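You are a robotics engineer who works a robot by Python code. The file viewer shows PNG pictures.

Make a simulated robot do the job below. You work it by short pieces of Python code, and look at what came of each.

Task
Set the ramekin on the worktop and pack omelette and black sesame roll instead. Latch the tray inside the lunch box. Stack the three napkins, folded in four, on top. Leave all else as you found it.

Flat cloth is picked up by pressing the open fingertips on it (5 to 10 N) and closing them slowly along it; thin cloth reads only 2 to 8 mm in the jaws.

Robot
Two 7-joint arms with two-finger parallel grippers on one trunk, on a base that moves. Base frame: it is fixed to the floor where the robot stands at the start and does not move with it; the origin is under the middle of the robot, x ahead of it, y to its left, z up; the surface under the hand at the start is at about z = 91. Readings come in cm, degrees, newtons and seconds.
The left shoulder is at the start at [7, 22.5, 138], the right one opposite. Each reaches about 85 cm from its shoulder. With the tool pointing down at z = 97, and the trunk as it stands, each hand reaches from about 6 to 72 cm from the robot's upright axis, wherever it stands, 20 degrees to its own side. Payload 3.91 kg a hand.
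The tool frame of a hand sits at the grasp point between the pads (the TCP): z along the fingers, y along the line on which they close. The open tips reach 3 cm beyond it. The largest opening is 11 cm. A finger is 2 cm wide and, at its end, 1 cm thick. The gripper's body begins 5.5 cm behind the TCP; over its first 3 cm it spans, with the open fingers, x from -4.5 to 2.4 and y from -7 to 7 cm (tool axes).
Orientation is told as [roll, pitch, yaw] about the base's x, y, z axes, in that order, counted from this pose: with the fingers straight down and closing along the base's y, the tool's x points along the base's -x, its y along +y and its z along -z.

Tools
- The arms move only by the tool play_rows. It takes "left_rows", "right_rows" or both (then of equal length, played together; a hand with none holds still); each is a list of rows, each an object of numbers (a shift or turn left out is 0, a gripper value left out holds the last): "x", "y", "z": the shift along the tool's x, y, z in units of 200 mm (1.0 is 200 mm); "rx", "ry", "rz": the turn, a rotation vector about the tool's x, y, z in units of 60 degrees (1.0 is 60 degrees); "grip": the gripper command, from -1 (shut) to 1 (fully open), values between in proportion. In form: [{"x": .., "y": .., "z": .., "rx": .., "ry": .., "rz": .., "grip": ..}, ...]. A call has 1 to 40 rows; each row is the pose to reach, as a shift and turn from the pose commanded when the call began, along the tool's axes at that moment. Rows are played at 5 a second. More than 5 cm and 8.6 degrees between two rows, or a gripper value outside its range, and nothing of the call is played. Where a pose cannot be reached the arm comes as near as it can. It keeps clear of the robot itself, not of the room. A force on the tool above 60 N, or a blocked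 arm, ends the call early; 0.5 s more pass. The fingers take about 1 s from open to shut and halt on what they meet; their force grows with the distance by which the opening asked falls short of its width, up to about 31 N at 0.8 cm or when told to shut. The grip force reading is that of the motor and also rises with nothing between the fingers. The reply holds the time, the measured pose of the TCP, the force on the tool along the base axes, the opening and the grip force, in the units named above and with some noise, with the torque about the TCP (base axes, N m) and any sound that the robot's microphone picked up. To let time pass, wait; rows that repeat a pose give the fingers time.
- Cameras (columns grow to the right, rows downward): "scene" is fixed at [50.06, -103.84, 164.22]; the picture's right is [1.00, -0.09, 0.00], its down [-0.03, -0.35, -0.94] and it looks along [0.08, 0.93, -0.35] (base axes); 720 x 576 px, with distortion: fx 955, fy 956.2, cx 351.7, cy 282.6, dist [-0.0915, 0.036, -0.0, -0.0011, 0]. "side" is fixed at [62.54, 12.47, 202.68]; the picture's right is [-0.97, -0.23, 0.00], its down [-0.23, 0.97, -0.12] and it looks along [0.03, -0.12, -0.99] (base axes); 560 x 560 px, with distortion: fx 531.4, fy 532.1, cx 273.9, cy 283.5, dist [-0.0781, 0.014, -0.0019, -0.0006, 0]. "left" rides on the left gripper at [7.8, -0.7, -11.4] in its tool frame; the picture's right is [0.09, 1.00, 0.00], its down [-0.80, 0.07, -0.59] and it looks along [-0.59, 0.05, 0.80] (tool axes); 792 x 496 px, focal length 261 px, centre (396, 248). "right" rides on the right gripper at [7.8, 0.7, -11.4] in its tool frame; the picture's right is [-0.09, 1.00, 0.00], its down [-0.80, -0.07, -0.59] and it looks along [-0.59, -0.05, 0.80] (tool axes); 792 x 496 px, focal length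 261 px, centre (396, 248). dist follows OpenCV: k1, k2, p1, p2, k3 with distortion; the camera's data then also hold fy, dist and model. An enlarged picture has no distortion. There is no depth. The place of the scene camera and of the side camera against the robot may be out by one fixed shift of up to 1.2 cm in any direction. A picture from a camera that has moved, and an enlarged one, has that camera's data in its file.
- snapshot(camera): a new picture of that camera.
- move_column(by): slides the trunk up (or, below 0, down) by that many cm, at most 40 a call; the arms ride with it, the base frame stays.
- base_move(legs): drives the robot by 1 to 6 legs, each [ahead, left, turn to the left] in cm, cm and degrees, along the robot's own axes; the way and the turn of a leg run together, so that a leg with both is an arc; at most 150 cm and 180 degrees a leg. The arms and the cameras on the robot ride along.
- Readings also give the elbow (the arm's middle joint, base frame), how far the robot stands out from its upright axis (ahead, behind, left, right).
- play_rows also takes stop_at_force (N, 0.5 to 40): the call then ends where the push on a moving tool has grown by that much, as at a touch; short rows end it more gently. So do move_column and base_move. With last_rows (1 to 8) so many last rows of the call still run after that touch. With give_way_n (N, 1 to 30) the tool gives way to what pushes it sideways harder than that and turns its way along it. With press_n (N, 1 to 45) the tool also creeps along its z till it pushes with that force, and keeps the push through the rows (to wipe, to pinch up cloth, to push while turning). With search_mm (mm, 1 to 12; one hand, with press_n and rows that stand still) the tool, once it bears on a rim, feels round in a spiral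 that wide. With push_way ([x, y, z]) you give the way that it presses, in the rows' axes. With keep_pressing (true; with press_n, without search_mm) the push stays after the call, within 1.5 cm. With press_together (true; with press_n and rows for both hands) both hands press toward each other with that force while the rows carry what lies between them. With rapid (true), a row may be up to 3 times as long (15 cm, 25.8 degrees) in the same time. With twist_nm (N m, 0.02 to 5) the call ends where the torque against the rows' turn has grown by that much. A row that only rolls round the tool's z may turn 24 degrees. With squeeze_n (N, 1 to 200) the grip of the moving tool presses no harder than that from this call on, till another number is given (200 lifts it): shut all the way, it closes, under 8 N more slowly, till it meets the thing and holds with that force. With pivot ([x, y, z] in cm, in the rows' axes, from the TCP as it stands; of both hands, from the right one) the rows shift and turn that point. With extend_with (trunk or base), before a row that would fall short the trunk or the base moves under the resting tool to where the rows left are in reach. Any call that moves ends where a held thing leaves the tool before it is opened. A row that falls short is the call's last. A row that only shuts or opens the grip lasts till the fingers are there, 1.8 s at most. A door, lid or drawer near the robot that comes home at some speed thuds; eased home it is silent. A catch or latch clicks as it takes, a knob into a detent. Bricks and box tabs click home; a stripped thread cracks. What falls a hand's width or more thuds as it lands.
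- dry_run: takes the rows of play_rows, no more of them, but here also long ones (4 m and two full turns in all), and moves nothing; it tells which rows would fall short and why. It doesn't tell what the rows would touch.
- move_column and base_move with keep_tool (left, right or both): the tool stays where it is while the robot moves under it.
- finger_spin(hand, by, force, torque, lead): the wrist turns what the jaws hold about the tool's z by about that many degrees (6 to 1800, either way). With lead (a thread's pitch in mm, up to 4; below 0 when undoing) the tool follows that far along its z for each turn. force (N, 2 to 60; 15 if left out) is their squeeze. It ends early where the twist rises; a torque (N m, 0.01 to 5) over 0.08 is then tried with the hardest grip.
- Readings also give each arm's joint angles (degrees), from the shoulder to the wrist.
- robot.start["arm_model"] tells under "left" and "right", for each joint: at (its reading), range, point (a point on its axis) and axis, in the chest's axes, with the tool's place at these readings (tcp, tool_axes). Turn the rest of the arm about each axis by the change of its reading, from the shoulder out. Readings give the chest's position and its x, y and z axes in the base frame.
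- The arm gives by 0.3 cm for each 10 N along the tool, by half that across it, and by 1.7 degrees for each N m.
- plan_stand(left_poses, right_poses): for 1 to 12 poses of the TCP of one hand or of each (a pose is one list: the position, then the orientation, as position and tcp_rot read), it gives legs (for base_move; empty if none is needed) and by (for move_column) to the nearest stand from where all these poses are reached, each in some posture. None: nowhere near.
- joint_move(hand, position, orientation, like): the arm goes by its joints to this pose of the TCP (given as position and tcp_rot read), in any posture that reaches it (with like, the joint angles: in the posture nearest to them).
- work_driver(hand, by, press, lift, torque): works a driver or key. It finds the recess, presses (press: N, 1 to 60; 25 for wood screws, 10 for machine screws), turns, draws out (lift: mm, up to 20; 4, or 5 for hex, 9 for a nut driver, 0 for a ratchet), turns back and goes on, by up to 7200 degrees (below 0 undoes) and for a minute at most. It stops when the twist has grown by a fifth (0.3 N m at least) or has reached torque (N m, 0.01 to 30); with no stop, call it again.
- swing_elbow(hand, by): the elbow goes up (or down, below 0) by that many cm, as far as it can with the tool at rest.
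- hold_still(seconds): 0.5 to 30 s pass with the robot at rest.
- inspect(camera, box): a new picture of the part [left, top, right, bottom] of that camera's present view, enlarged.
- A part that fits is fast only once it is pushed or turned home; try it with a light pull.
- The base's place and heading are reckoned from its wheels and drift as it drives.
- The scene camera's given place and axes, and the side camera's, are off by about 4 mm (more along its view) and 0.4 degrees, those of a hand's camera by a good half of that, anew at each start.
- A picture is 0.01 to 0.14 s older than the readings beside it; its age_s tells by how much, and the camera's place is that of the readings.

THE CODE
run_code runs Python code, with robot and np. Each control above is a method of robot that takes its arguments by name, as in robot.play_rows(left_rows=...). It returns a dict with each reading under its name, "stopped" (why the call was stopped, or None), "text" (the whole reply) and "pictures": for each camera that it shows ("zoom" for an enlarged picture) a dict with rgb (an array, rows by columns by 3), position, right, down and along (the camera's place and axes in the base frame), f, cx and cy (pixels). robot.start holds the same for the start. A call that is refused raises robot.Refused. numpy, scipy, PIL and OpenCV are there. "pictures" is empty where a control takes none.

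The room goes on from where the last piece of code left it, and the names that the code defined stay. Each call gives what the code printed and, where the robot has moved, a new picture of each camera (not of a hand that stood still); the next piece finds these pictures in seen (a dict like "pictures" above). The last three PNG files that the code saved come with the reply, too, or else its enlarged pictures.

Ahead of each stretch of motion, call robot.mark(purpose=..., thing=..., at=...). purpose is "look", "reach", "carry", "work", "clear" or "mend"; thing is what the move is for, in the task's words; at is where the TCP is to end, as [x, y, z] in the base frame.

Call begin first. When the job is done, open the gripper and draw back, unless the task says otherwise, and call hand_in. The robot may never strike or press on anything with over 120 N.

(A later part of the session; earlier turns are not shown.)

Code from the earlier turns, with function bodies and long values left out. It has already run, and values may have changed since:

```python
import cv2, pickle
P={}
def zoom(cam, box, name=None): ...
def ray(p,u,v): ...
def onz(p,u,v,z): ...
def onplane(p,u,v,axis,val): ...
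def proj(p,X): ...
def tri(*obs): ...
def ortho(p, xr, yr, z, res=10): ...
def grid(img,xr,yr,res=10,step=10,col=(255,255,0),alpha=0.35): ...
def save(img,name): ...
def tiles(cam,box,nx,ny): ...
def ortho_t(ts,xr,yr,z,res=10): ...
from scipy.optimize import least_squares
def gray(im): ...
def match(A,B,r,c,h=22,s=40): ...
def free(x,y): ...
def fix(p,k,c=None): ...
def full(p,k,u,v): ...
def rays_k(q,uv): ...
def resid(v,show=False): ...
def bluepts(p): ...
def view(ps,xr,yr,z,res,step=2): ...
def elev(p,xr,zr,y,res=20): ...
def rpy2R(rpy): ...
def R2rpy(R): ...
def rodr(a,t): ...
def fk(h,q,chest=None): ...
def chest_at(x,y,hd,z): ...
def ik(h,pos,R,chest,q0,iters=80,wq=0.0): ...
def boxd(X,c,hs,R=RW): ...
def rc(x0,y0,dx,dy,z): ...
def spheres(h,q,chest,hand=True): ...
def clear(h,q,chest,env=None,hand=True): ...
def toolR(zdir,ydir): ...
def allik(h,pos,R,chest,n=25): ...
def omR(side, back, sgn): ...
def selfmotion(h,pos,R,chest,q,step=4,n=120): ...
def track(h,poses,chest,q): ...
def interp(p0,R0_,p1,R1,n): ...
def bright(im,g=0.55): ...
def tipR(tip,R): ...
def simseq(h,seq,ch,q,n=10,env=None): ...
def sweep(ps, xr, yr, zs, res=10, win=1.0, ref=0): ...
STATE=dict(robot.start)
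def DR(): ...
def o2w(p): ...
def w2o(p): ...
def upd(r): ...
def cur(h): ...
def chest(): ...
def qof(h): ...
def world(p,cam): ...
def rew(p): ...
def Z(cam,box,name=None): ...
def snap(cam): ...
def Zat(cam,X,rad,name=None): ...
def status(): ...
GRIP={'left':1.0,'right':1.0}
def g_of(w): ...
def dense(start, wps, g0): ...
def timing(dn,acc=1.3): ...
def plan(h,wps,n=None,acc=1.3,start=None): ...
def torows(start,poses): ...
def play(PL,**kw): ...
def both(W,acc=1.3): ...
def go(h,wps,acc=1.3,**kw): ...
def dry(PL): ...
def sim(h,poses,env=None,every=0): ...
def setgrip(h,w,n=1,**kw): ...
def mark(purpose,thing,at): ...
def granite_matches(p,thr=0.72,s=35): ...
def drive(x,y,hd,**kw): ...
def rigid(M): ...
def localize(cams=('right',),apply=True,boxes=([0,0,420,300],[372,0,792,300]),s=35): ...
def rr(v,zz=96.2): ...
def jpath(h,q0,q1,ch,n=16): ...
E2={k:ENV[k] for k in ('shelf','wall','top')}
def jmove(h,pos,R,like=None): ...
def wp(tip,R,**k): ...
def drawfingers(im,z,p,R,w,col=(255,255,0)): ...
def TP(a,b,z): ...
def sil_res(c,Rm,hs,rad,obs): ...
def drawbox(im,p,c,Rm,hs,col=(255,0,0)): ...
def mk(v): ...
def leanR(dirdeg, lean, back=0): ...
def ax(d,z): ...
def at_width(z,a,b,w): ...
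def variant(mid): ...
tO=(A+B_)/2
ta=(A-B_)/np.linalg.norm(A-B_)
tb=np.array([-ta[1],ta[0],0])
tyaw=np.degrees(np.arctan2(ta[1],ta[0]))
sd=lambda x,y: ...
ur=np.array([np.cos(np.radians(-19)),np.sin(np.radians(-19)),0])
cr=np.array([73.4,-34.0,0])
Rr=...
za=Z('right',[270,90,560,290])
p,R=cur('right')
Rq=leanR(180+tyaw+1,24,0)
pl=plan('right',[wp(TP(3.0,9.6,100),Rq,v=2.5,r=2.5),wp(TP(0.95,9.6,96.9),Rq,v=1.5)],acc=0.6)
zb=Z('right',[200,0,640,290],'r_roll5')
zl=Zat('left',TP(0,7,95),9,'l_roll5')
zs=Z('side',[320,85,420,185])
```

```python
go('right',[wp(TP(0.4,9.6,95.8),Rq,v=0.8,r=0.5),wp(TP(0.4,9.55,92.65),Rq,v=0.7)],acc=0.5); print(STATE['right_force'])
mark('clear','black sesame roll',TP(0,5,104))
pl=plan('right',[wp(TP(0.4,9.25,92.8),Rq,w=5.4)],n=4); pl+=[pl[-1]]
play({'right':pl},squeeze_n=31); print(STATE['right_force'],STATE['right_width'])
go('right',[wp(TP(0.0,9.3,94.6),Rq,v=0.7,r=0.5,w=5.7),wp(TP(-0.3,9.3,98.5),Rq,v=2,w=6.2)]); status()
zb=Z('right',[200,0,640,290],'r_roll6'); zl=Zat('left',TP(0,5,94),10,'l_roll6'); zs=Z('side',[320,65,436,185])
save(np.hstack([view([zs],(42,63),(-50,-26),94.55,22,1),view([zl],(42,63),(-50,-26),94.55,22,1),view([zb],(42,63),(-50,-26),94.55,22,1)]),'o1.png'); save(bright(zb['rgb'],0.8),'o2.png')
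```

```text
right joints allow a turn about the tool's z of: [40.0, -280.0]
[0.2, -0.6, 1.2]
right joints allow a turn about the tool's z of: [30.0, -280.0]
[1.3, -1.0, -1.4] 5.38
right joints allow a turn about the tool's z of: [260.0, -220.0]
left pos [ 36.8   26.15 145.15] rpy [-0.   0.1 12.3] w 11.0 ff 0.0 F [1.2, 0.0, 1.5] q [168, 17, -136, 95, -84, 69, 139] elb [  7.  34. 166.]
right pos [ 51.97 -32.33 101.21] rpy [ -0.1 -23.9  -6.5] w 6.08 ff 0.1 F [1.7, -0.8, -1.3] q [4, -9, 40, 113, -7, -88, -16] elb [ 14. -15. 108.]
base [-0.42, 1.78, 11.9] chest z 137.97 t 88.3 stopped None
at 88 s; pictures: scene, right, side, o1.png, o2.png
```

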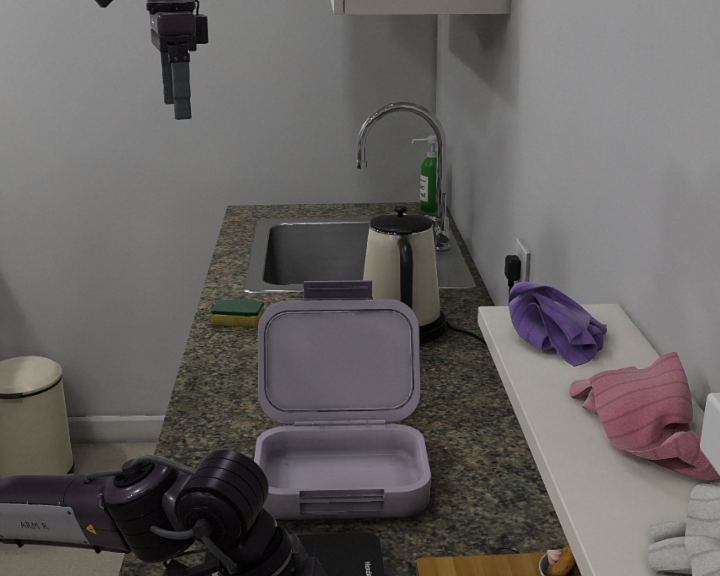

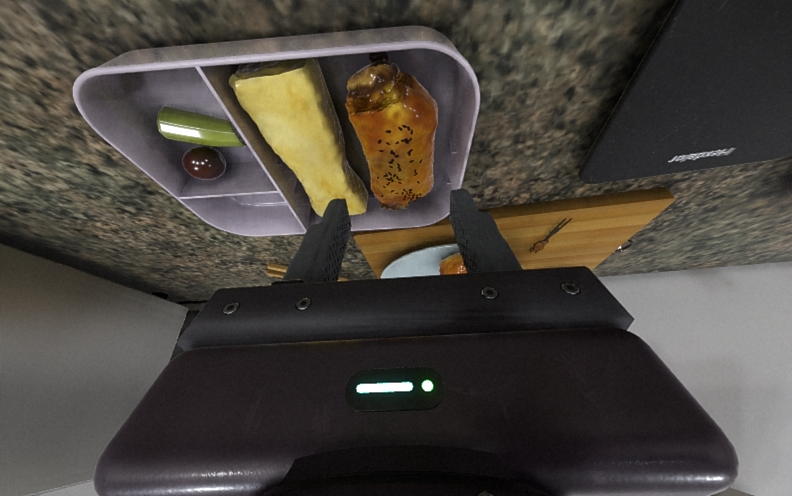

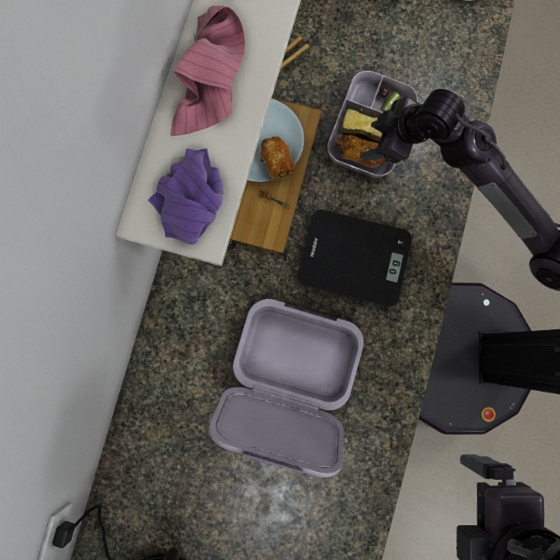

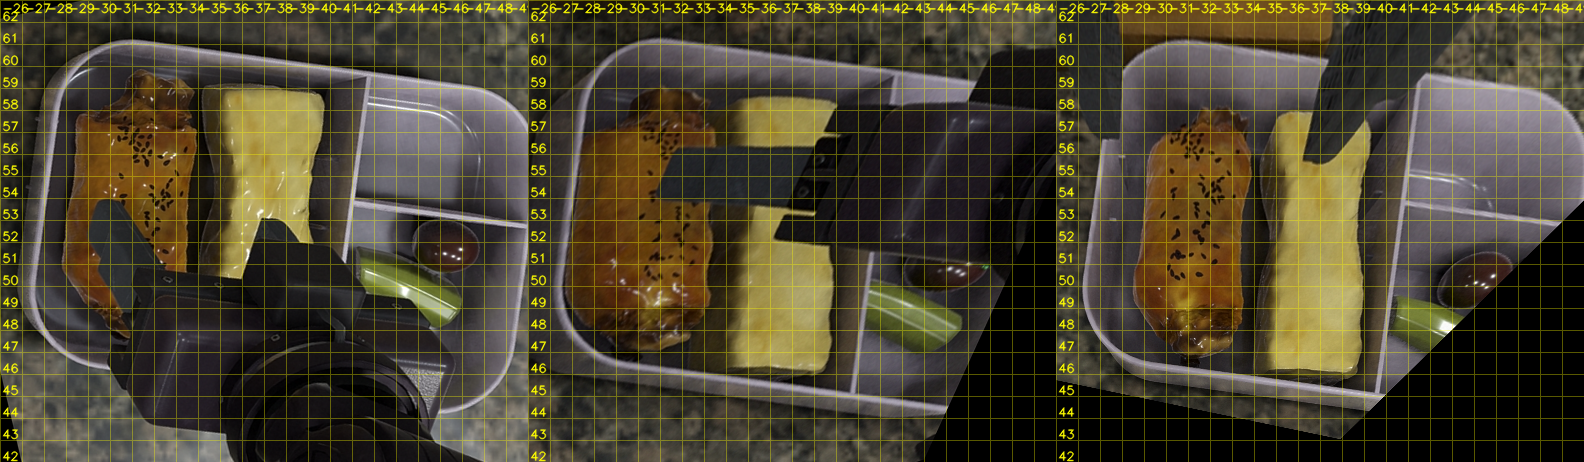

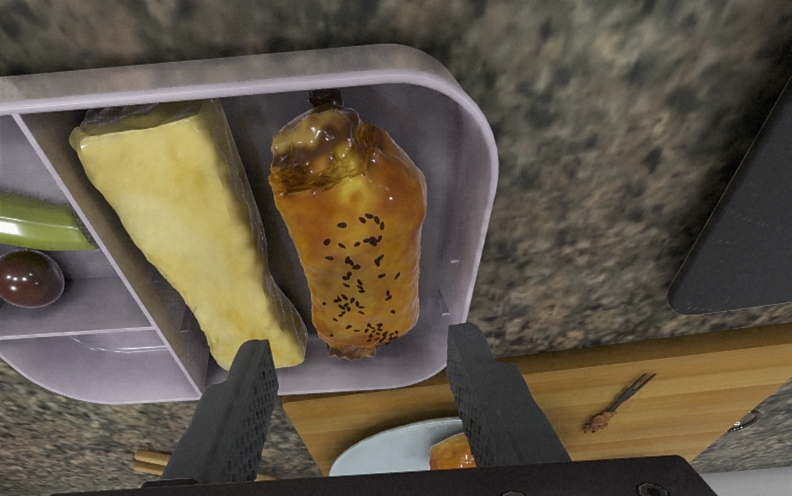

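```python
zt=P['s_tr3']; z17=P['r_om17']
print('ribs',tri((zt,297,240),(z17,254,97)),tri((zt,292,257),(z17,250,130)),tri((zt,245,220),(z17,274,176)))
sb=Z('side',[222,288,376,420],'s_box2'); lb=Zat('left',[57.5,13,95],14,'l_box2')
save(np.hstack([view([sb],(43,72),(2,25),95.5,32,1),view([lb],(43,72),(2,25),95.5,32,1)]),'o1.png')
cb2=Z('scene',[245,415,440,530],'c_box2'); save(bright(cb2['rgb'],0.8),'o2.png')
cb3=Z('scene',[285,270,405,330],'c_latch'); save(bright(cb3['rgb'],0.7),'o3.png')
```

```text
ribs (array([ 52.32, -41.41,  92.33]), array([0.51, 0.51])) (array([ 52.61, -41.  ,  92.91]), array([0.34, 0.34])) (array([ 55.46, -41.91,  92.28]), array([0.5, 0.5]))
at 88 s; pictures: o1.png, o2.png, o3.png
```

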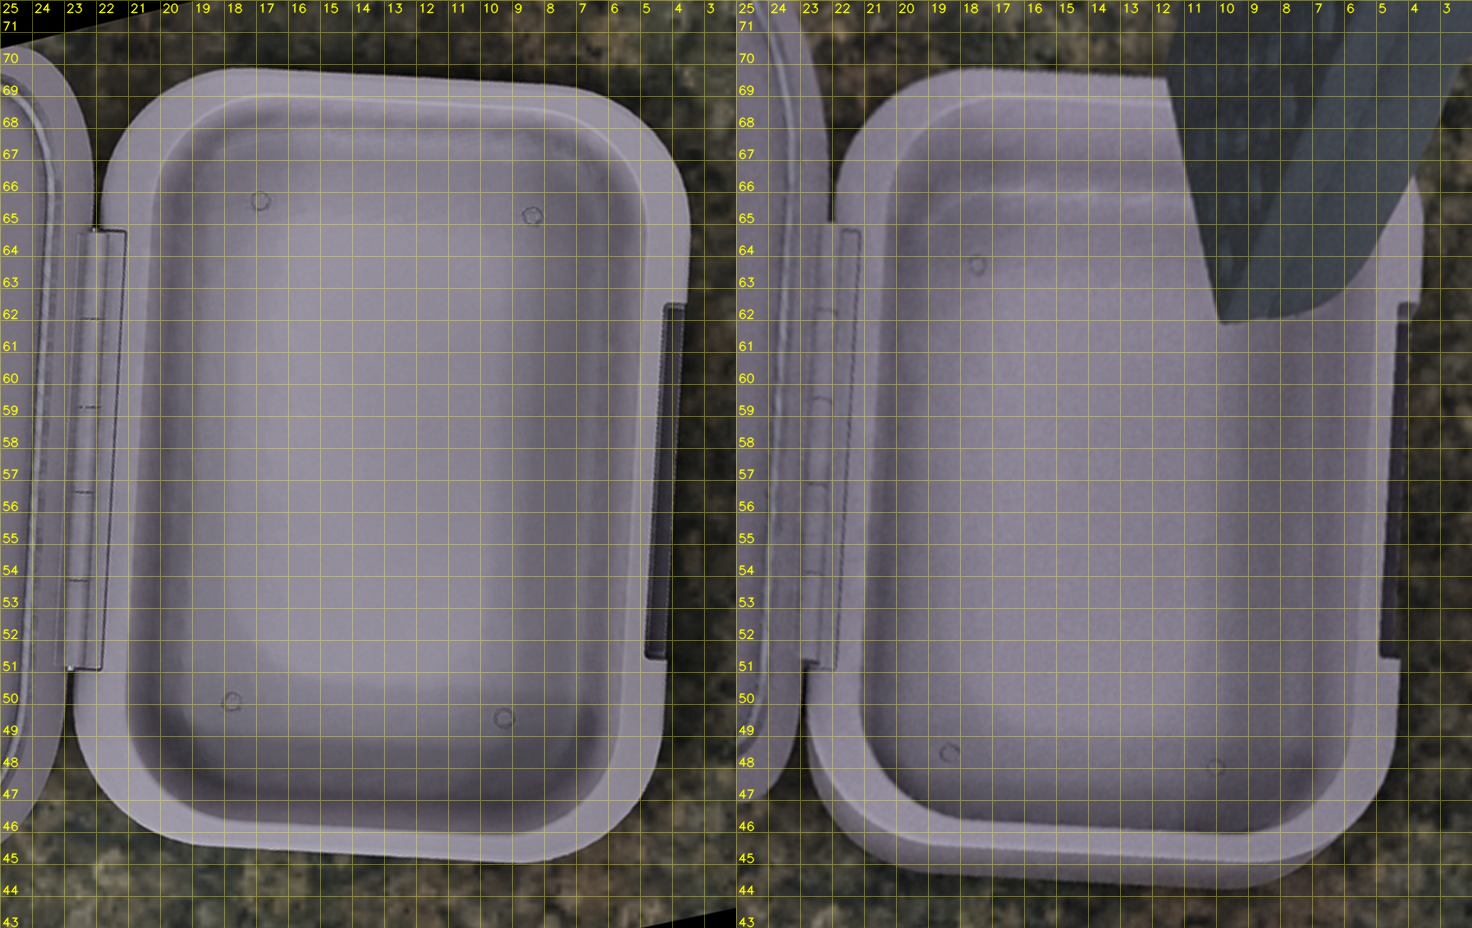

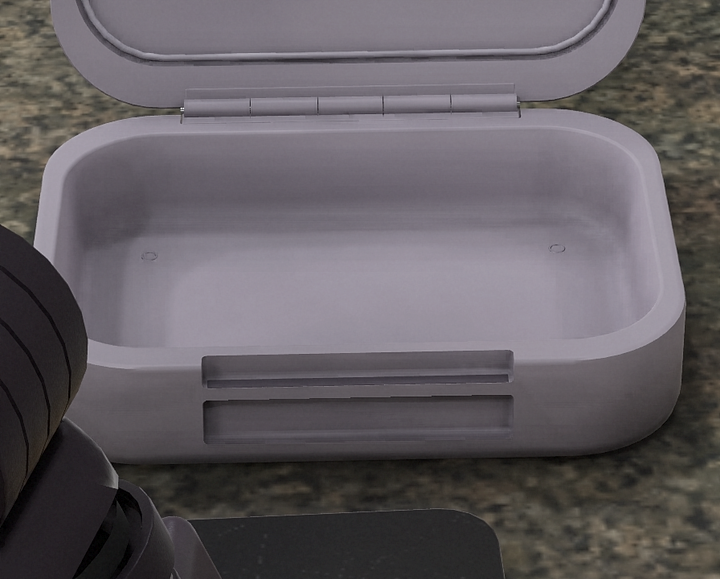

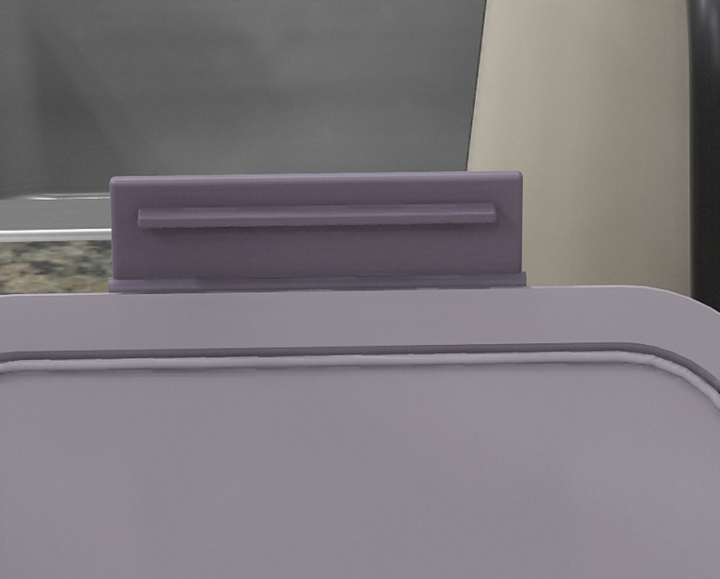

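```python
def rrect(c,yaw,L,W,r,z,n=12):
    pts=[]
    for k,(sx,sy) in enumerate([(1,1),(-1,1),(-1,-1),(1,-1)]):
        for t in np.linspace(0,np.pi/2,n):
            a=t+k*np.pi/2; pts.append([sx*(L/2-r)+r*np.cos(a),sy*(W/2-r)+r*np.sin(a),0])
    return np.array(pts)@rodr([0,0,1],np.radians(yaw)).T+[c[0],c[1],z]
def drawpoly(im,p,X,col=(255,0,0),closed=True):
    cv2.polylines(im,[np.round(proj(p,X)*16).astype(np.int32)],closed,col,1,cv2.LINE_AA,4); return im
def rr_d(X,c,yaw,L,W,r):
    q=np.abs((X[:,:2]-c[:2])@rodr([0,0,1],np.radians(yaw))[:2,:2])-[L/2-r,W/2-r]
    return np.linalg.norm(np.maximum(q,0),axis=1)+np.minimum(q.max(1),0)-r
def edgefit(p,v0,z,sign,free=(0,1,2,3,4,5),rng=0.3,iters=3,mask=None):
    # v=(cx,cy,yaw,L,W,r); sign=+1: brighter inside
    v=np.array(v0,float); g=cv2.GaussianBlur(p['rgb'].astype(np.float32)[...,2],(0,0),0.8)
    for it in range(iters):
        C=rrect(v[:2],*v[2:],z,8); C=np.vstack([C[i]+(C[(i+1)%len(C)]-C[i])*t for i in range(len(C)) for t in (np.linspace(0,1,14)[:-1] if i%8==7 else [0])])
        T=np.roll(C,-1,0)-np.roll(C,1,0); N=np.stack([T[:,1],-T[:,0],0*T[:,0]],1); N/=np.linalg.norm(N,axis=1)[:,None]
        ss=np.linspace(-rng,rng,41); E=[]
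        for c_,n_ in zip(C,N):
            if mask is not None and not mask(c_): continue
            uv=proj(p,c_+ss[:,None]*n_).astype(np.float32)
            if uv.min()<1 or uv[:,0].max()>g.shape[1]-2 or uv[:,1].max()>g.shape[0]-2: continue
            pr=cv2.remap(g,uv[None,:,0],uv[None,:,1],cv2.INTER_LINEAR)[0]; d=-sign*np.gradient(pr)
            if d.max()>1.0: E.append(c_+ss[d.argmax()]*n_)
        E=np.array(E); fr=list(free)
        def res(x): w=v.copy(); w[fr]=x; return rr_d(E,w[:2],*w[2:])
        s=least_squares(res,v[fr],loss='cauchy',f_scale=0.04); v[fr]=s.x
    return v,len(E),np.median(np.abs(s.fun))
cT=TP(0,2.6,0)
vT,n,e=edgefit(zt,[cT[0],cT[1],tyaw+90,22.2,14.8,3.6],94.55,1); print('tray',vT,n,e,'a,b',(np.r_[vT[:2],0]-tO)@ta,(np.r_[vT[:2],0]-tO)@tb)
vB,n,e=edgefit(sb,[57.47,13,-3.1,22.65,15.4,3.6],95.5,-1); print('box inner',vB,n,e)
vO,n,e=edgefit(sb,[57.47,13,-3.1,24.3,18.4,4.3],95.5,1); print('box outer',vO,n,e)
save(np.hstack([drawpoly(zt['rgb'].copy(),zt,rrect(vT[:2],*vT[2:],94.55))[:480],drawpoly(drawpoly(sb['rgb'].copy(),sb,rrect(vB[:2],*vB[2:],95.5)),sb,rrect(vO[:2],*vO[2:],95.5))[:480]]),'o1.png')
zs=Z('side',[320,65,436,185]); v2,n,e=edgefit(zs,vT,94.55,1,free=(0,1,2)); print('tray now',v2,n,e)
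```

```text
tray [ 52.71 -38.91  82.15  22.23  15.02   3.63] 80 0.0117174377496565 a,b 0.043363989504215834 2.866230831354415
box inner [57.44 12.96 -3.16 22.67 15.47  3.82] 80 0.010080942647631375
box outer [57.47 13.09 -3.17 24.34 18.4   4.43] 80 0.01028041265932611
tray now [ 52.71 -38.9   82.1   22.23  15.02   3.63] 69 0.009989724664395627
at 88 s; pictures: o1.png
```

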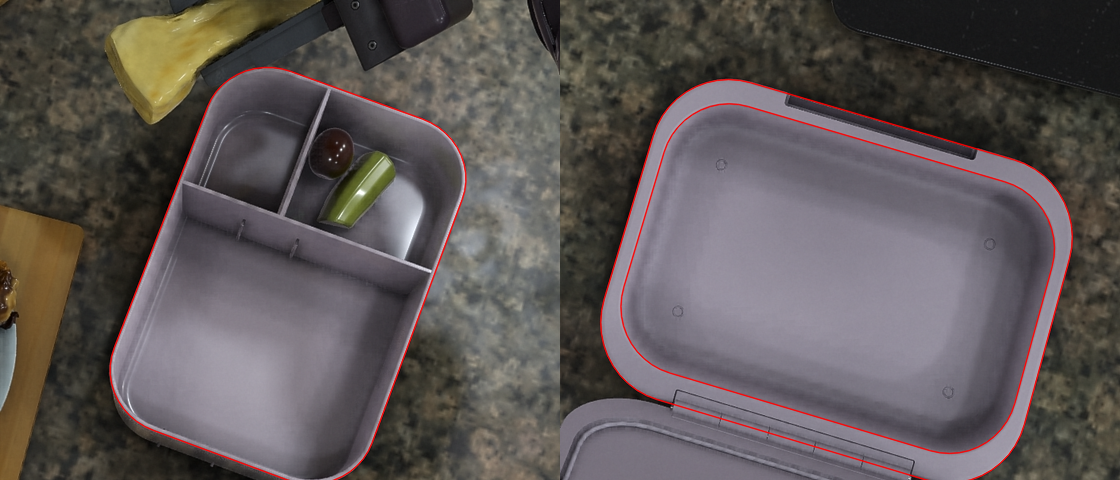

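```python
tyaw=v2[2]-90; ta=np.array([np.cos(np.radians(tyaw)),np.sin(np.radians(tyaw)),0]); tb=np.array([-ta[1],ta[0],0])
Rt=rpy2R([0,0,tyaw])
mark('reach','tray',TP(-0.95,0,95.3))
pl=plan('right',[dict(p=TP(-0.95,3,101),R=leanR(180+tyaw,6),r=2,w=1.2,v=2.5),dict(p=TP(-0.95,0,100.3),R=Rt,r=1,w=1.0,v=1.5),dict(p=TP(-0.95,0,98.5),v=1)])
pl+=[pl[-1]]
dry({'right':pl+plan('right',[dict(p=TP(-0.95,0,95.3)),dict(p=TP(-0.95,0,102)),dict(p=[60.25,11.8,102],R=rpy2R([0,0,86.8])),dict(p=[60.25,11.8,96])],start=pl[-1][:2])})
play({'right':pl}); status()
z=Z('right',[320,120,480,280],'r_div'); im=bright(z['rgb'],0.8).copy(); drawfingers(im,z,TP(-0.95,0,95.3),Rt,1.0); drawpoly(im,z,[TP(-7,0,94.55),TP(7,0,94.55)]); save(im,'o1.png')
```

```text
dry: right hand would fall short: row 11, 12, 13 (row 11: the arm would meet the robot's body; short by 0.7 cm and 0.0 degrees; another posture of the arm reaches the last pose; with extend_with the robot looks for a place from which the rows are in reach)
right joints allow a turn about the tool's z of: [0.0, -200.0]
left pos [ 36.8   26.11 145.16] rpy [ 0.1  0.1 12.3] w 11.0 ff 0.1 F [0.8, 0.8, 0.4] q [168, 17, -136, 95, -84, 69, 139] elb [  7.  34. 166.]
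right pos [ 51.31 -41.63  98.47] rpy [-0.  -0.1 -7.9] w 1.06 ff 0.0 F [0.0, 1.6, -1.1] q [11, 19, 27, 85, 42, -108, -51] elb [ 20. -27. 111.]
base [-0.42, 1.78, 11.9] chest z 137.99 t 91.9 stopped None
at 92 s; pictures: scene, right, side, o1.png
```

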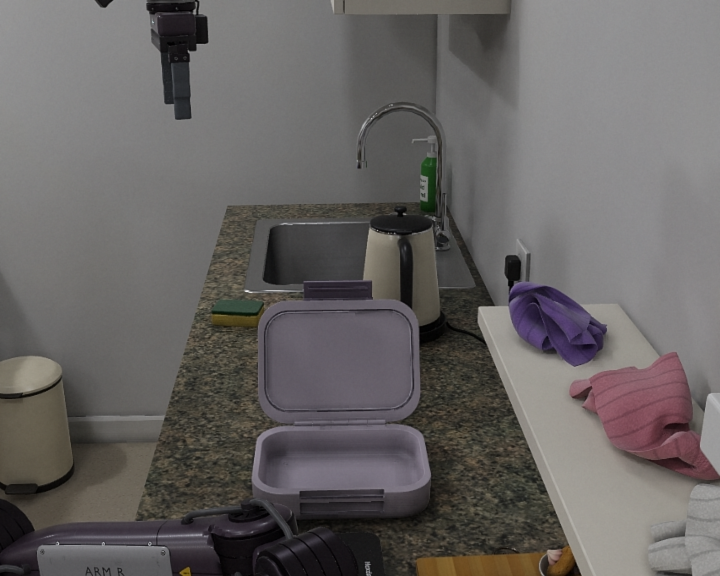

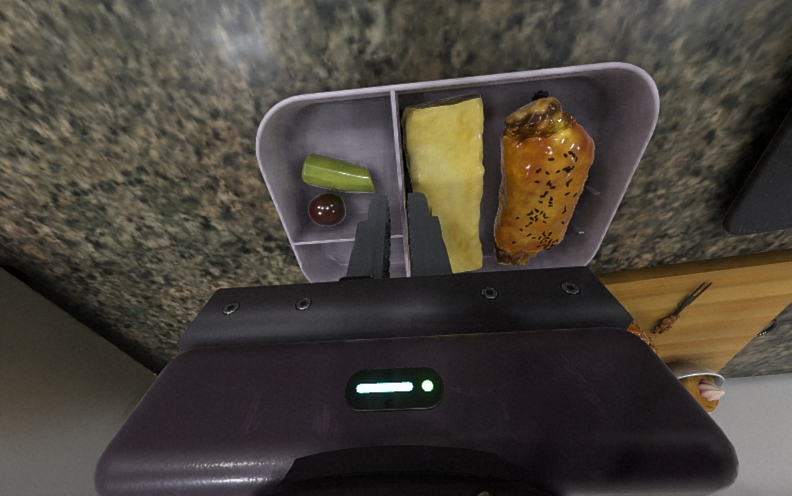

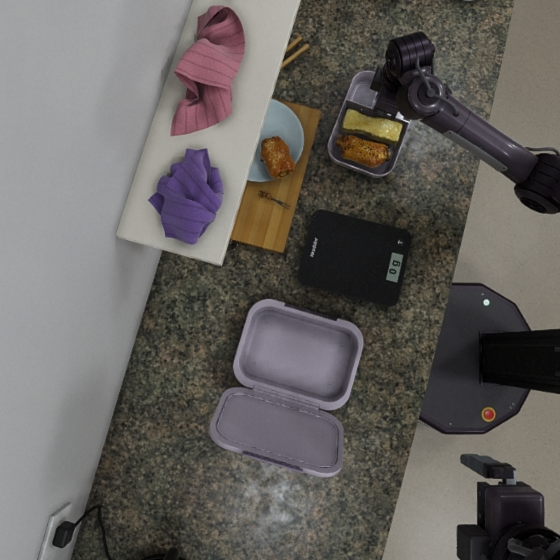

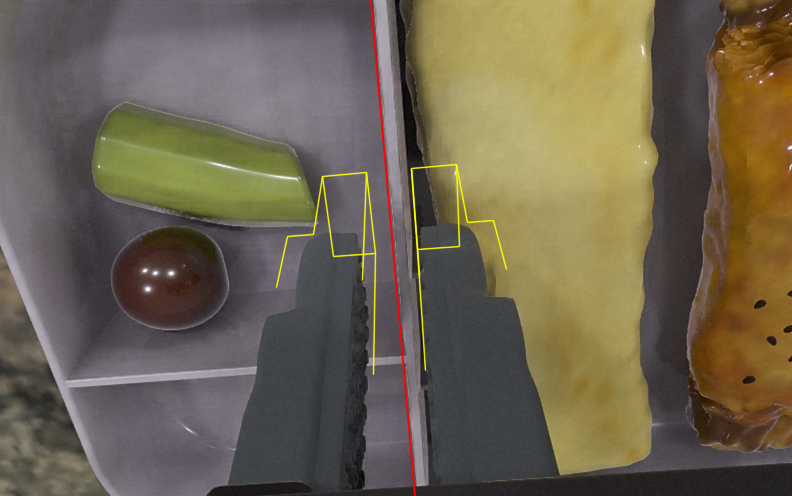

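```python
z=P['r_div']; A=onz(z,381,20,94.55); B_=onz(z,421,480,94.55); print((A-tO)@tb,(B_-tO)@tb)
bo=float(((A-tO)@tb+(B_-tO)@tb)/2)
GRIP['right']=g_of(0.7)
p0=TP(-0.95,bo-0.04,98.1)
play({'right':[(p0,Rt,g_of(0.7))]*2}); print(STATE['right_width'])
go('right',[dict(p=TP(-0.95,bo-0.04,95.5),v=0.5)],stop_at_force=7); print(cur('right')[0],STATE['right_force'])
za=Z('right',[320,120,480,280])
mark('carry','tray',[60.25,11.8,96.3])
setgrip('right',0,n=2,squeeze_n=200); status()
zb=Z('right',[320,120,480,280]); save(np.hstack([bright(za['rgb'],0.8),bright(zb['rgb'],0.8)]),'o1.png')
zg=Z('right',[230,30,700,300],'r_trayg'); vg,n,e=edgefit(zg,v2,94.55,1,free=(0,1,2),rng=0.4); print('tray by hand cam',vg,n,e)
zs=Z('side',[320,65,436,185]); vs,n,e=edgefit(zs,v2,94.55,1,free=(0,1,2)); print('tray by side',vs,n,e)
```

```text
0.1542659458989286 0.19958282122826063
right joints allow a turn about the tool's z of: [0.0, -200.0]
0.71
right joints allow a turn about the tool's z of: [10.0, -210.0]
[ 51.41 -41.53  95.73] [1.0, -1.7, 4.3]
right joints allow a turn about the tool's z of: [10.0, -210.0]
left pos [ 36.79  26.1  145.17] rpy [ 0.1  0.1 12.3] w 11.0 ff 0.0 F [0.8, 0.7, 0.3] q [168, 17, -136, 95, -84, 69, 139] elb [  7.  34. 166.]
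right pos [ 51.39 -41.54  95.68] rpy [ 0.   0.  -7.9] w 0.24 ff 30.6 F [0.4, -1.1, 3.5] q [12, 16, 29, 82, 41, -102, -52] elb [ 20. -26. 110.]
base [-0.42, 1.78, 11.9] chest z 137.99 t 96.3 stopped None
tray by hand cam [ 52.77 -38.8   82.13  22.23  15.02   3.63] 44 0.021640198895318985
tray by side [ 52.7  -38.98  82.06  22.23  15.02   3.63] 65 0.014409642432494874
at 96 s; pictures: scene, right, side, o1.png
```

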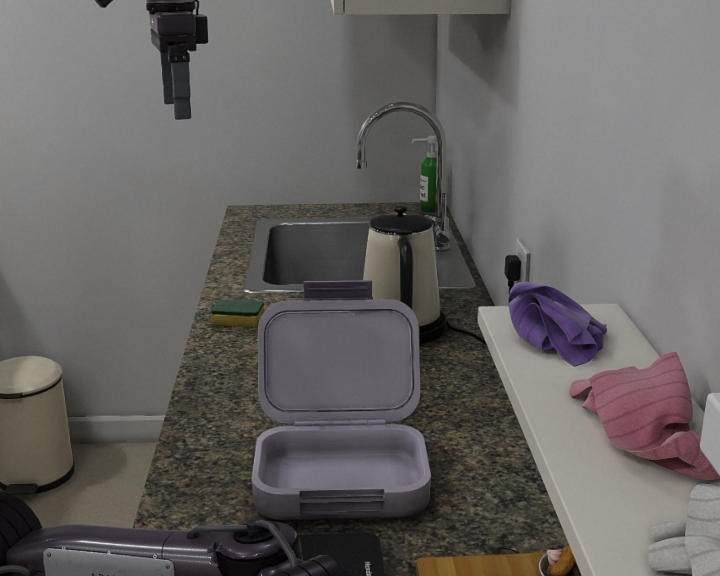

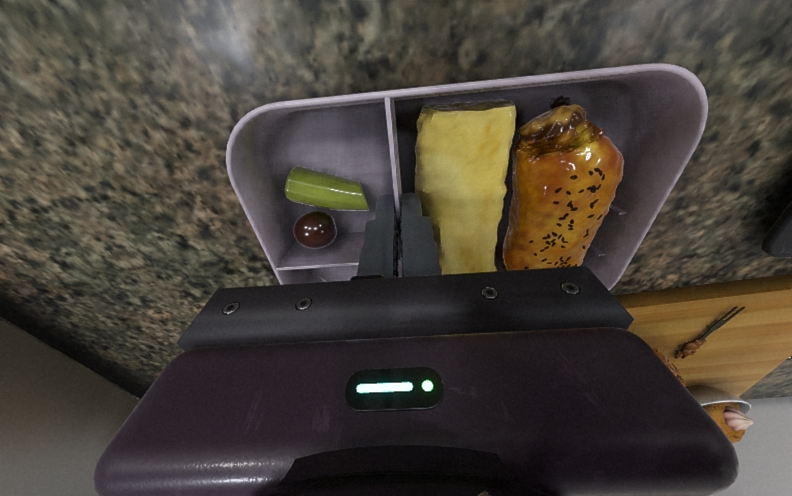

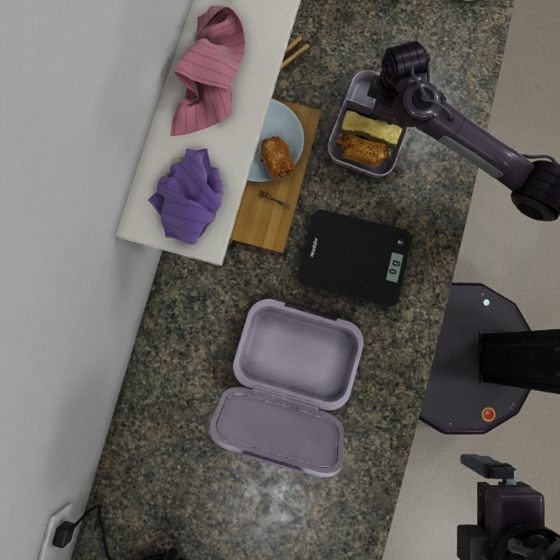

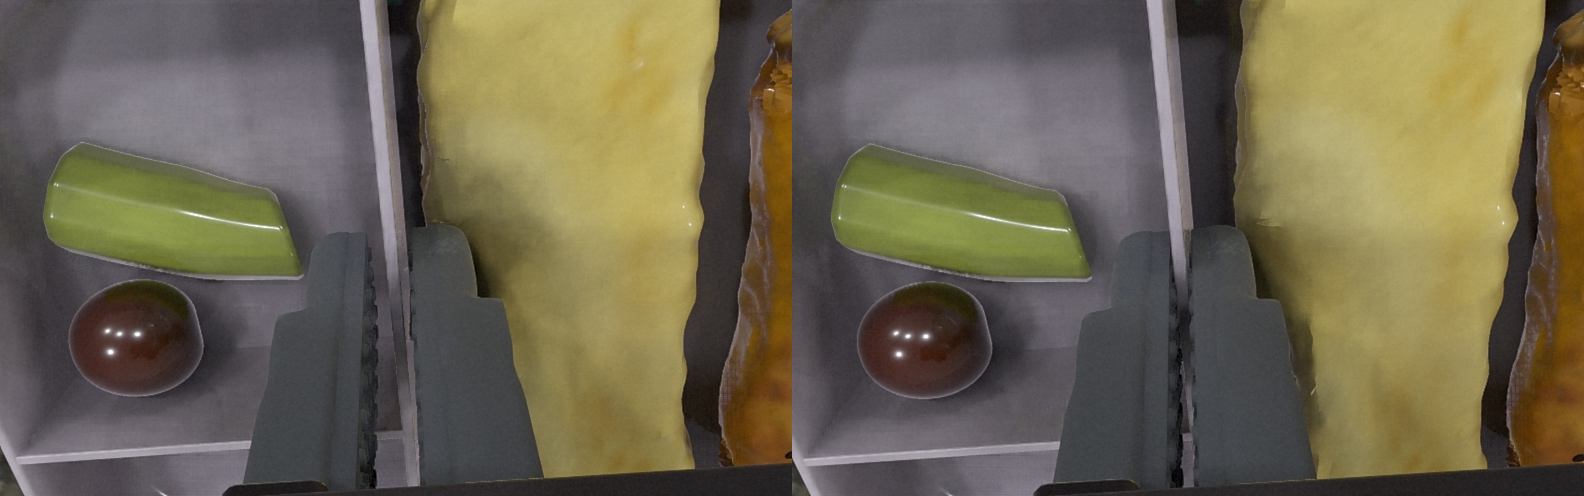

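```python
p,R=cur('right'); trayT=R.T@(np.array([vg[0],vg[1],94.55])-p); dyaw=vg[2]-R2rpy(R)[2]
Rb=rpy2R([0,0,vB[2]+180-dyaw]); pb=np.array([vB[0],vB[1],95.35])-Rb@trayT; print(trayT,dyaw,pb,R2rpy(Rb))
pl=plan('right',[dict(p=p+[0.5,0.5,3.5],v=0.8,r=1.2),dict(p=[56,-34,102.3],R=rpy2R([0,0,0]),v=2,r=4,a=5),dict(p=[pb[0],-2,102.5],R=rpy2R([0,0,75]),v=2.8,r=5,a=6),dict(p=[pb[0],pb[1],102.3],R=Rb,v=2,r=0.8,a=5),dict(p=[pb[0],pb[1],101.0],v=0.8)],acc=0.45)
dry({'right':pl+plan('right',[dict(p=pb)],start=pl[-1][:2])}); sim('right',pl,E2,5)
```

```text
[-0.99  2.9   1.13] 90.07188860216304 [60.29 11.81 96.48] [ 0.    0.   86.77]
dry: right hand would fall short: row 7, 8, 9, 10, 11, 33 (row 7: the arm would meet the robot's body; short by 1.0 cm and 1.0 degrees; another posture of the arm reaches the last pose; with extend_with the robot looks for a place from which the rows are in reach)
0 [ 51.5 -41.5  96.3] [  12.   17.   28.   82.   41. -104.  -51.] 0.0 (10.6, 'top', 'body')
5 [ 53.1 -38.9 100.1] [  13.   20.   22.   86.   41. -110.  -48.] 0.0 (13.0, 'shelf', 'j6')
10 [ 56.7 -28.8 102.3] [  17.   17.    9.   89.   36. -113.  -48.] 0.0 (10.2, 'shelf', 'j6')
15 [ 58.4 -16.4 102.4] [  21.   10.   -2.   88.   28. -112.  -57.] 0.0 (9.6, 'shelf', 'j6')
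20 [ 60.   -3.9 102.5] [  29.    1.  -11.   79.   18. -108.  -66.] 0.0 (8.7, 'shelf', 'j6')
25 [ 60.3   6.6 102.4] [  36.   -8.  -17.   66.   15. -104.  -67.] 0.0 (8.6, 'shelf', 'j6')
30 [ 60.3  11.8 101. ] [ 41. -13. -18.  55.  14. -98. -66.] 0.0 (10.5, 'shelf', 'j6')
sim right 31 rows; end q [ 41. -13. -18.  55.  14. -98. -66.] maxerr 0.02 clear (8.4, 'shelf', 'j6', 22)
at 96 s; pictures: scene, side
```

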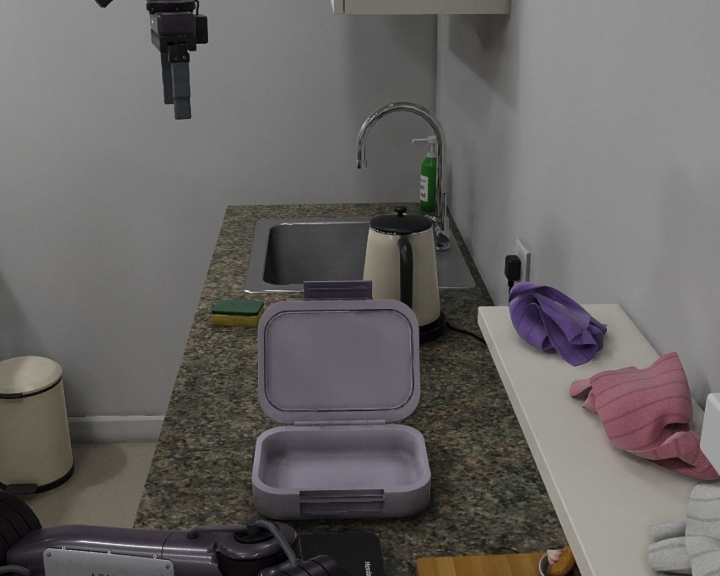

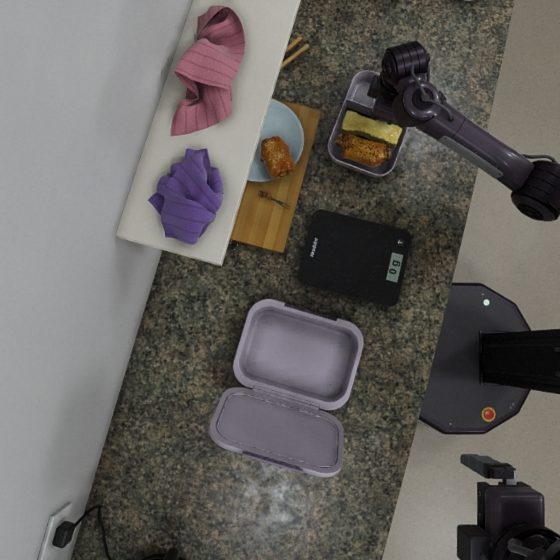

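```python
def tv(z1,y1,x1):
    return plan('right',[dict(p=p+[0.8,0.5,2.6],v=0.8,r=1.2),dict(p=[x1,-34,z1],R=rpy2R([0,0,y1]),v=2,r=4,a=5),dict(p=[58.5,-16,101.5],R=rpy2R([0,0,65]),v=2.8,r=5,a=6),dict(p=[pb[0],-2,102.2],R=Rb,v=2.8,r=5,a=6),dict(p=[pb[0],pb[1],102.2],R=Rb,v=2,r=0.8,a=5),dict(p=[pb[0],pb[1],101.0],v=0.8)],acc=0.45)
for args in [(99.7,15,54.5),(99.5,25,54)]:
    pl=tv(*args); print(len(pl)); dry({'right':pl+plan('right',[dict(p=pb,v=1.5)],start=pl[-1][:2])})
```

```text
31
dry: every row is in reach
31
dry: every row is in reach
at 96 s; pictures: scene, side
```

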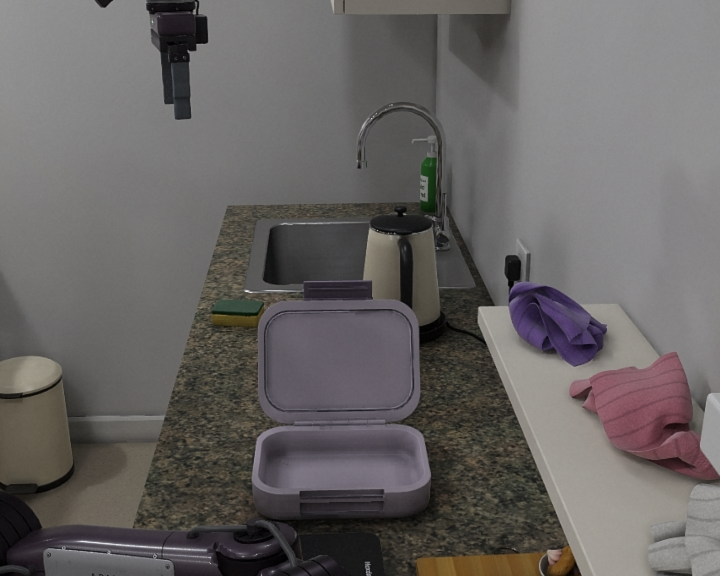

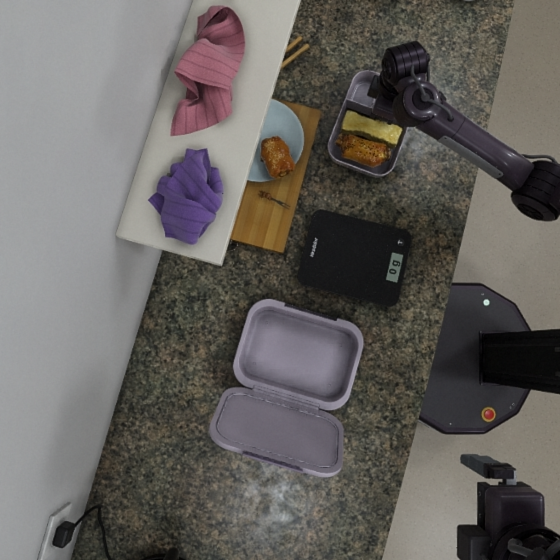

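```python
pl=plan('right',[dict(p=p+[0.6,0.5,2.7],v=0.8,r=1.2),dict(p=[53.8,-34,99.9],R=rpy2R([0,0,25]),v=2,r=4,a=5),dict(p=[56.5,-16,101.5],R=rpy2R([0,0,68]),v=2.8,r=5,a=6),dict(p=[pb[0],-2,102.2],R=Rb,v=2.8,r=5,a=6),dict(p=[pb[0],pb[1],102.2],R=Rb,v=2,r=0.8,a=5),dict(p=[pb[0],pb[1],101.3],v=0.8)],acc=0.45)
t_=robot.dry_run(right_rows=torows(cur('right'),pl+plan('right',[dict(p=pb,v=1.5)],start=pl[-1][:2])))['text']; print(t_)
if 'every row' in t_:
    play({'right':pl}); status()
    zs=Z('side',[222,288,376,420],'s_tb'); zg=Z('right',[200,0,740,300],'r_tb'); zc=Z('scene',[240,400,440,530],'c_tb'); zl=Zat('left',[57.5,13,97],14,'l_tb')
    save(zs['rgb'],'o1.png'); save(np.vstack([cv2.resize(bright(zc['rgb'],0.8),(792,637)),bright(zg['rgb'],0.8)]),'o2.png')
```

```text
every row is in reach
right joints allow a turn about the tool's z of: [50.0, -190.0]
left pos [ 36.79  26.32 145.14] rpy [-0.   0.1 12.3] w 11.0 ff 0.0 F [0.0, 1.1, 2.2] q [168, 17, -136, 96, -84, 69, 139] elb [  7.  34. 166.]
right pos [ 60.19  11.94 101.19] rpy [-0.1 -0.1 87.1] w 0.25 ff 30.8 F [0.3, -0.6, -5.2] q [40, -13, -18, 57, 13, -99, -65] elb [ 29.  -7. 117.]
base [-0.42, 1.78, 11.9] chest z 137.96 t 103.5 stopped None
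at 104 s; pictures: scene, right, side, o1.png, o2.png
```

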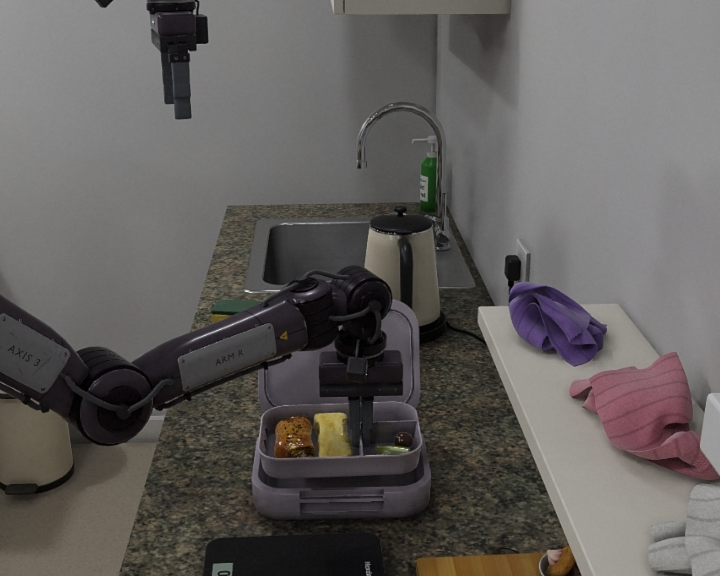

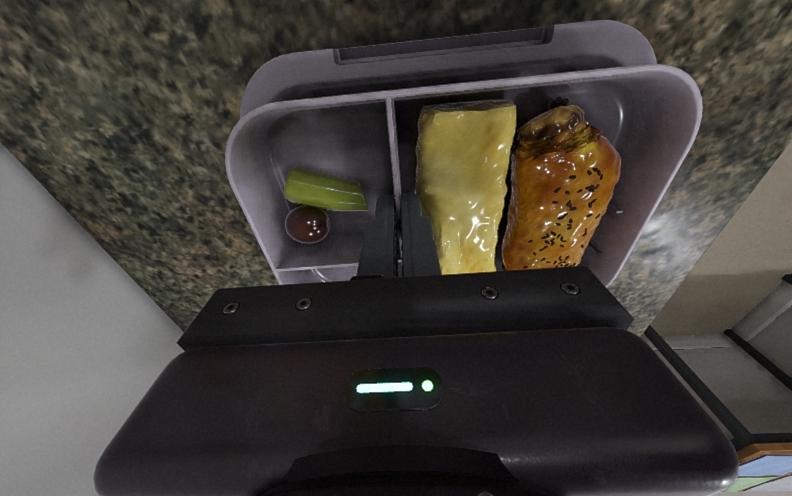

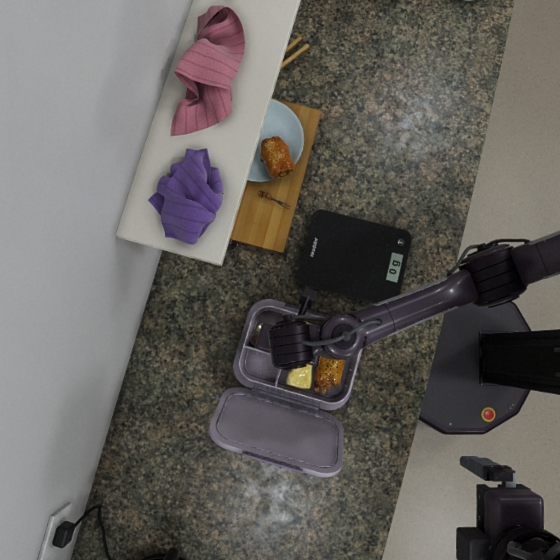

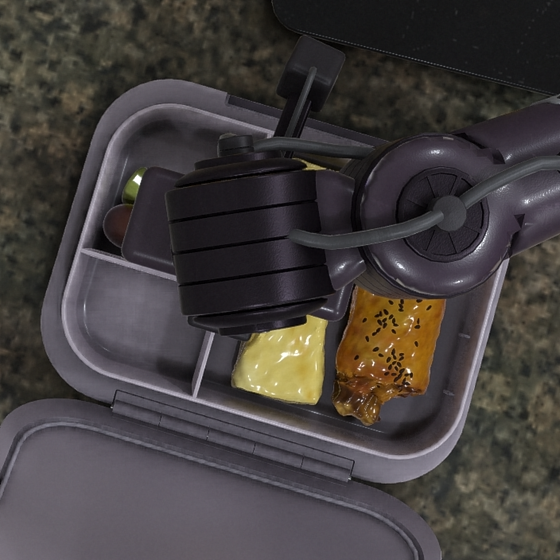

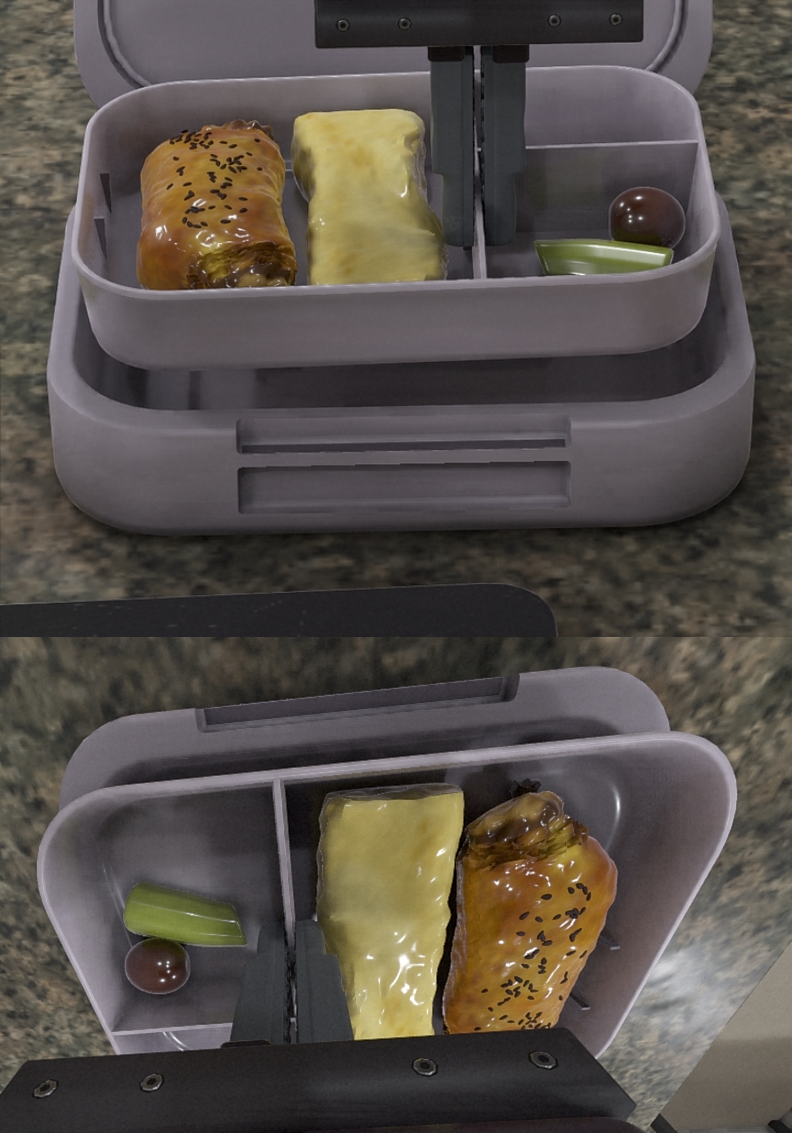

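```python
zs=P['s_tb']; zg=P['r_tb']; p,R=cur('right')
zt_=p[2]-1.13-0.05
vs,n,e=edgefit(zs,[57.35,13.05,176.9,22.23,15.02,3.63],zt_,1,free=(0,1,2),rng=0.3,mask=lambda c:c[1]>14 or c[0]>65); print('side: tray',vs,n,e,'box',vB)
vg2,n,e=edgefit(zg,[57.35,13.05,176.9,22.23,15.02,3.63],zt_,1,free=(0,1,2),rng=0.35); print('hand: tray',vg2,n,e)
vo2,n,e=edgefit(zg,vO,95.5,1,free=(0,1,2),rng=0.35,mask=lambda c:c[1]<8 and abs(c[0]-57)>6); print('hand: box outer',vo2,n,e,'side',vO)
save(np.hstack([drawpoly(zs['rgb'].copy(),zs,rrect(vs[:2],*vs[2:],zt_))[:496],drawpoly(drawpoly(bright(zg['rgb'],0.8).copy(),zg,rrect(vg2[:2],*vg2[2:],zt_)),zg,rrect(vO[:2],*vO[2:],95.5),(0,255,0))]),'o1.png')
```

```text
side: tray [ 57.32  13.03 177.08  22.23  15.02   3.63] 52 0.009439682933746196 box [57.44 12.96 -3.16 22.67 15.47  3.82]
hand: tray [ 57.49  12.95 177.17  22.23  15.02   3.63] 53 0.03824238625461973
hand: box outer [57.42 13.   -3.2  24.34 18.4   4.43] 13 0.017037028154080147 side [57.47 13.09 -3.17 24.34 18.4   4.43]
at 104 s; pictures: o1.png
```

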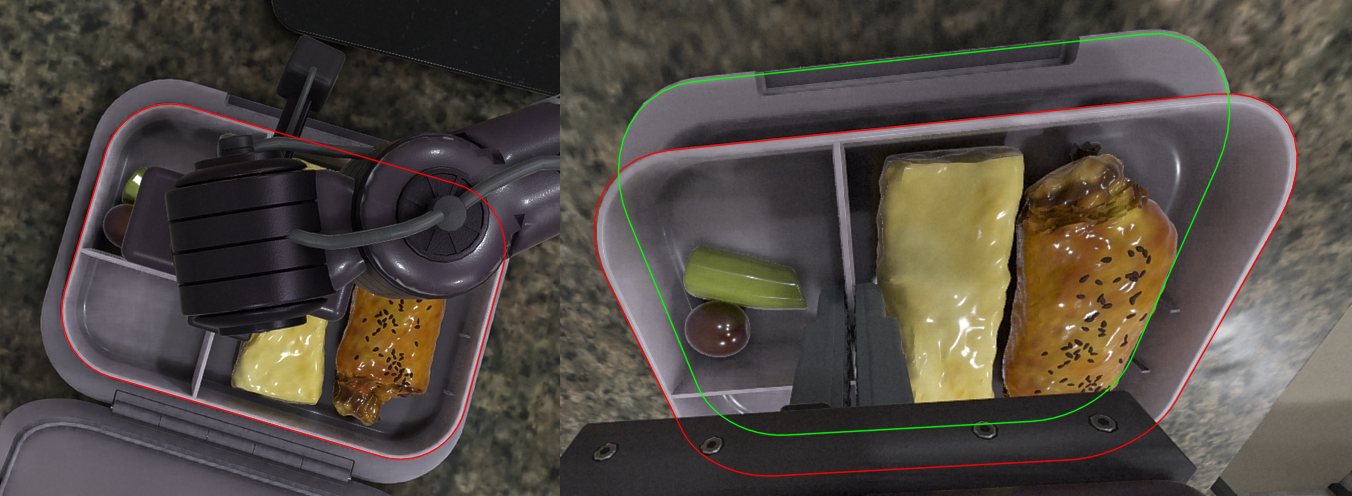

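```python
p,R=cur('right'); Rb=rpy2R([0,0,R2rpy(R)[2]-0.25]); q_=p+[0.09,-0.08,0]
go('right',[dict(p=[q_[0],q_[1],100.4],R=Rb,v=0.5,r=0.3),dict(p=[q_[0],q_[1],96.0],v=0.5)],stop_at_force=9); status()
zs=Z('side',[222,288,376,420],'s_tb'); zg=Z('right',[200,0,740,300],'r_tb'); zc=Z('scene',[240,400,440,530],'c_tb')
save(np.vstack([cv2.resize(bright(zc['rgb'],0.8),(792,637)),bright(zg['rgb'],0.8)]),'o2.png')
```

```text
right joints allow a turn about the tool's z of: [10.0, -180.0]|stopped in row 11 (right hand): the force on the tool changed by as much as was asked; the commanded pose now lies on the row's line, as far along as the tool got
STOPPED stopped in row 11 (right hand): the force on the tool changed by as much as was asked; the commanded pose now lies on the row's line, as far along as the tool got
left pos [ 36.82  26.33 145.12] rpy [-0.   0.1 12.3] w 11.0 ff 0.1 F [-0.8, 1.3, 1.1] q [168, 17, -136, 96, -84, 69, 139] elb [  7.  34. 166.]
right pos [60.31 11.91 96.51] rpy [ 0.   0.  86.6] w 0.24 ff 30.8 F [0.1, 0.5, -2.0] q [40, -14, -16, 50, 12, -91, -65] elb [ 29.  -7. 117.]
base [-0.42, 1.78, 11.9] chest z 137.95 t 106.5 stopped stopped in row 11 (right hand): the force on the tool changed by as much as was asked; the commanded pose now lies on the row's line, as far along as the tool got
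at 107 s; pictures: scene, right, side, o2.png
```

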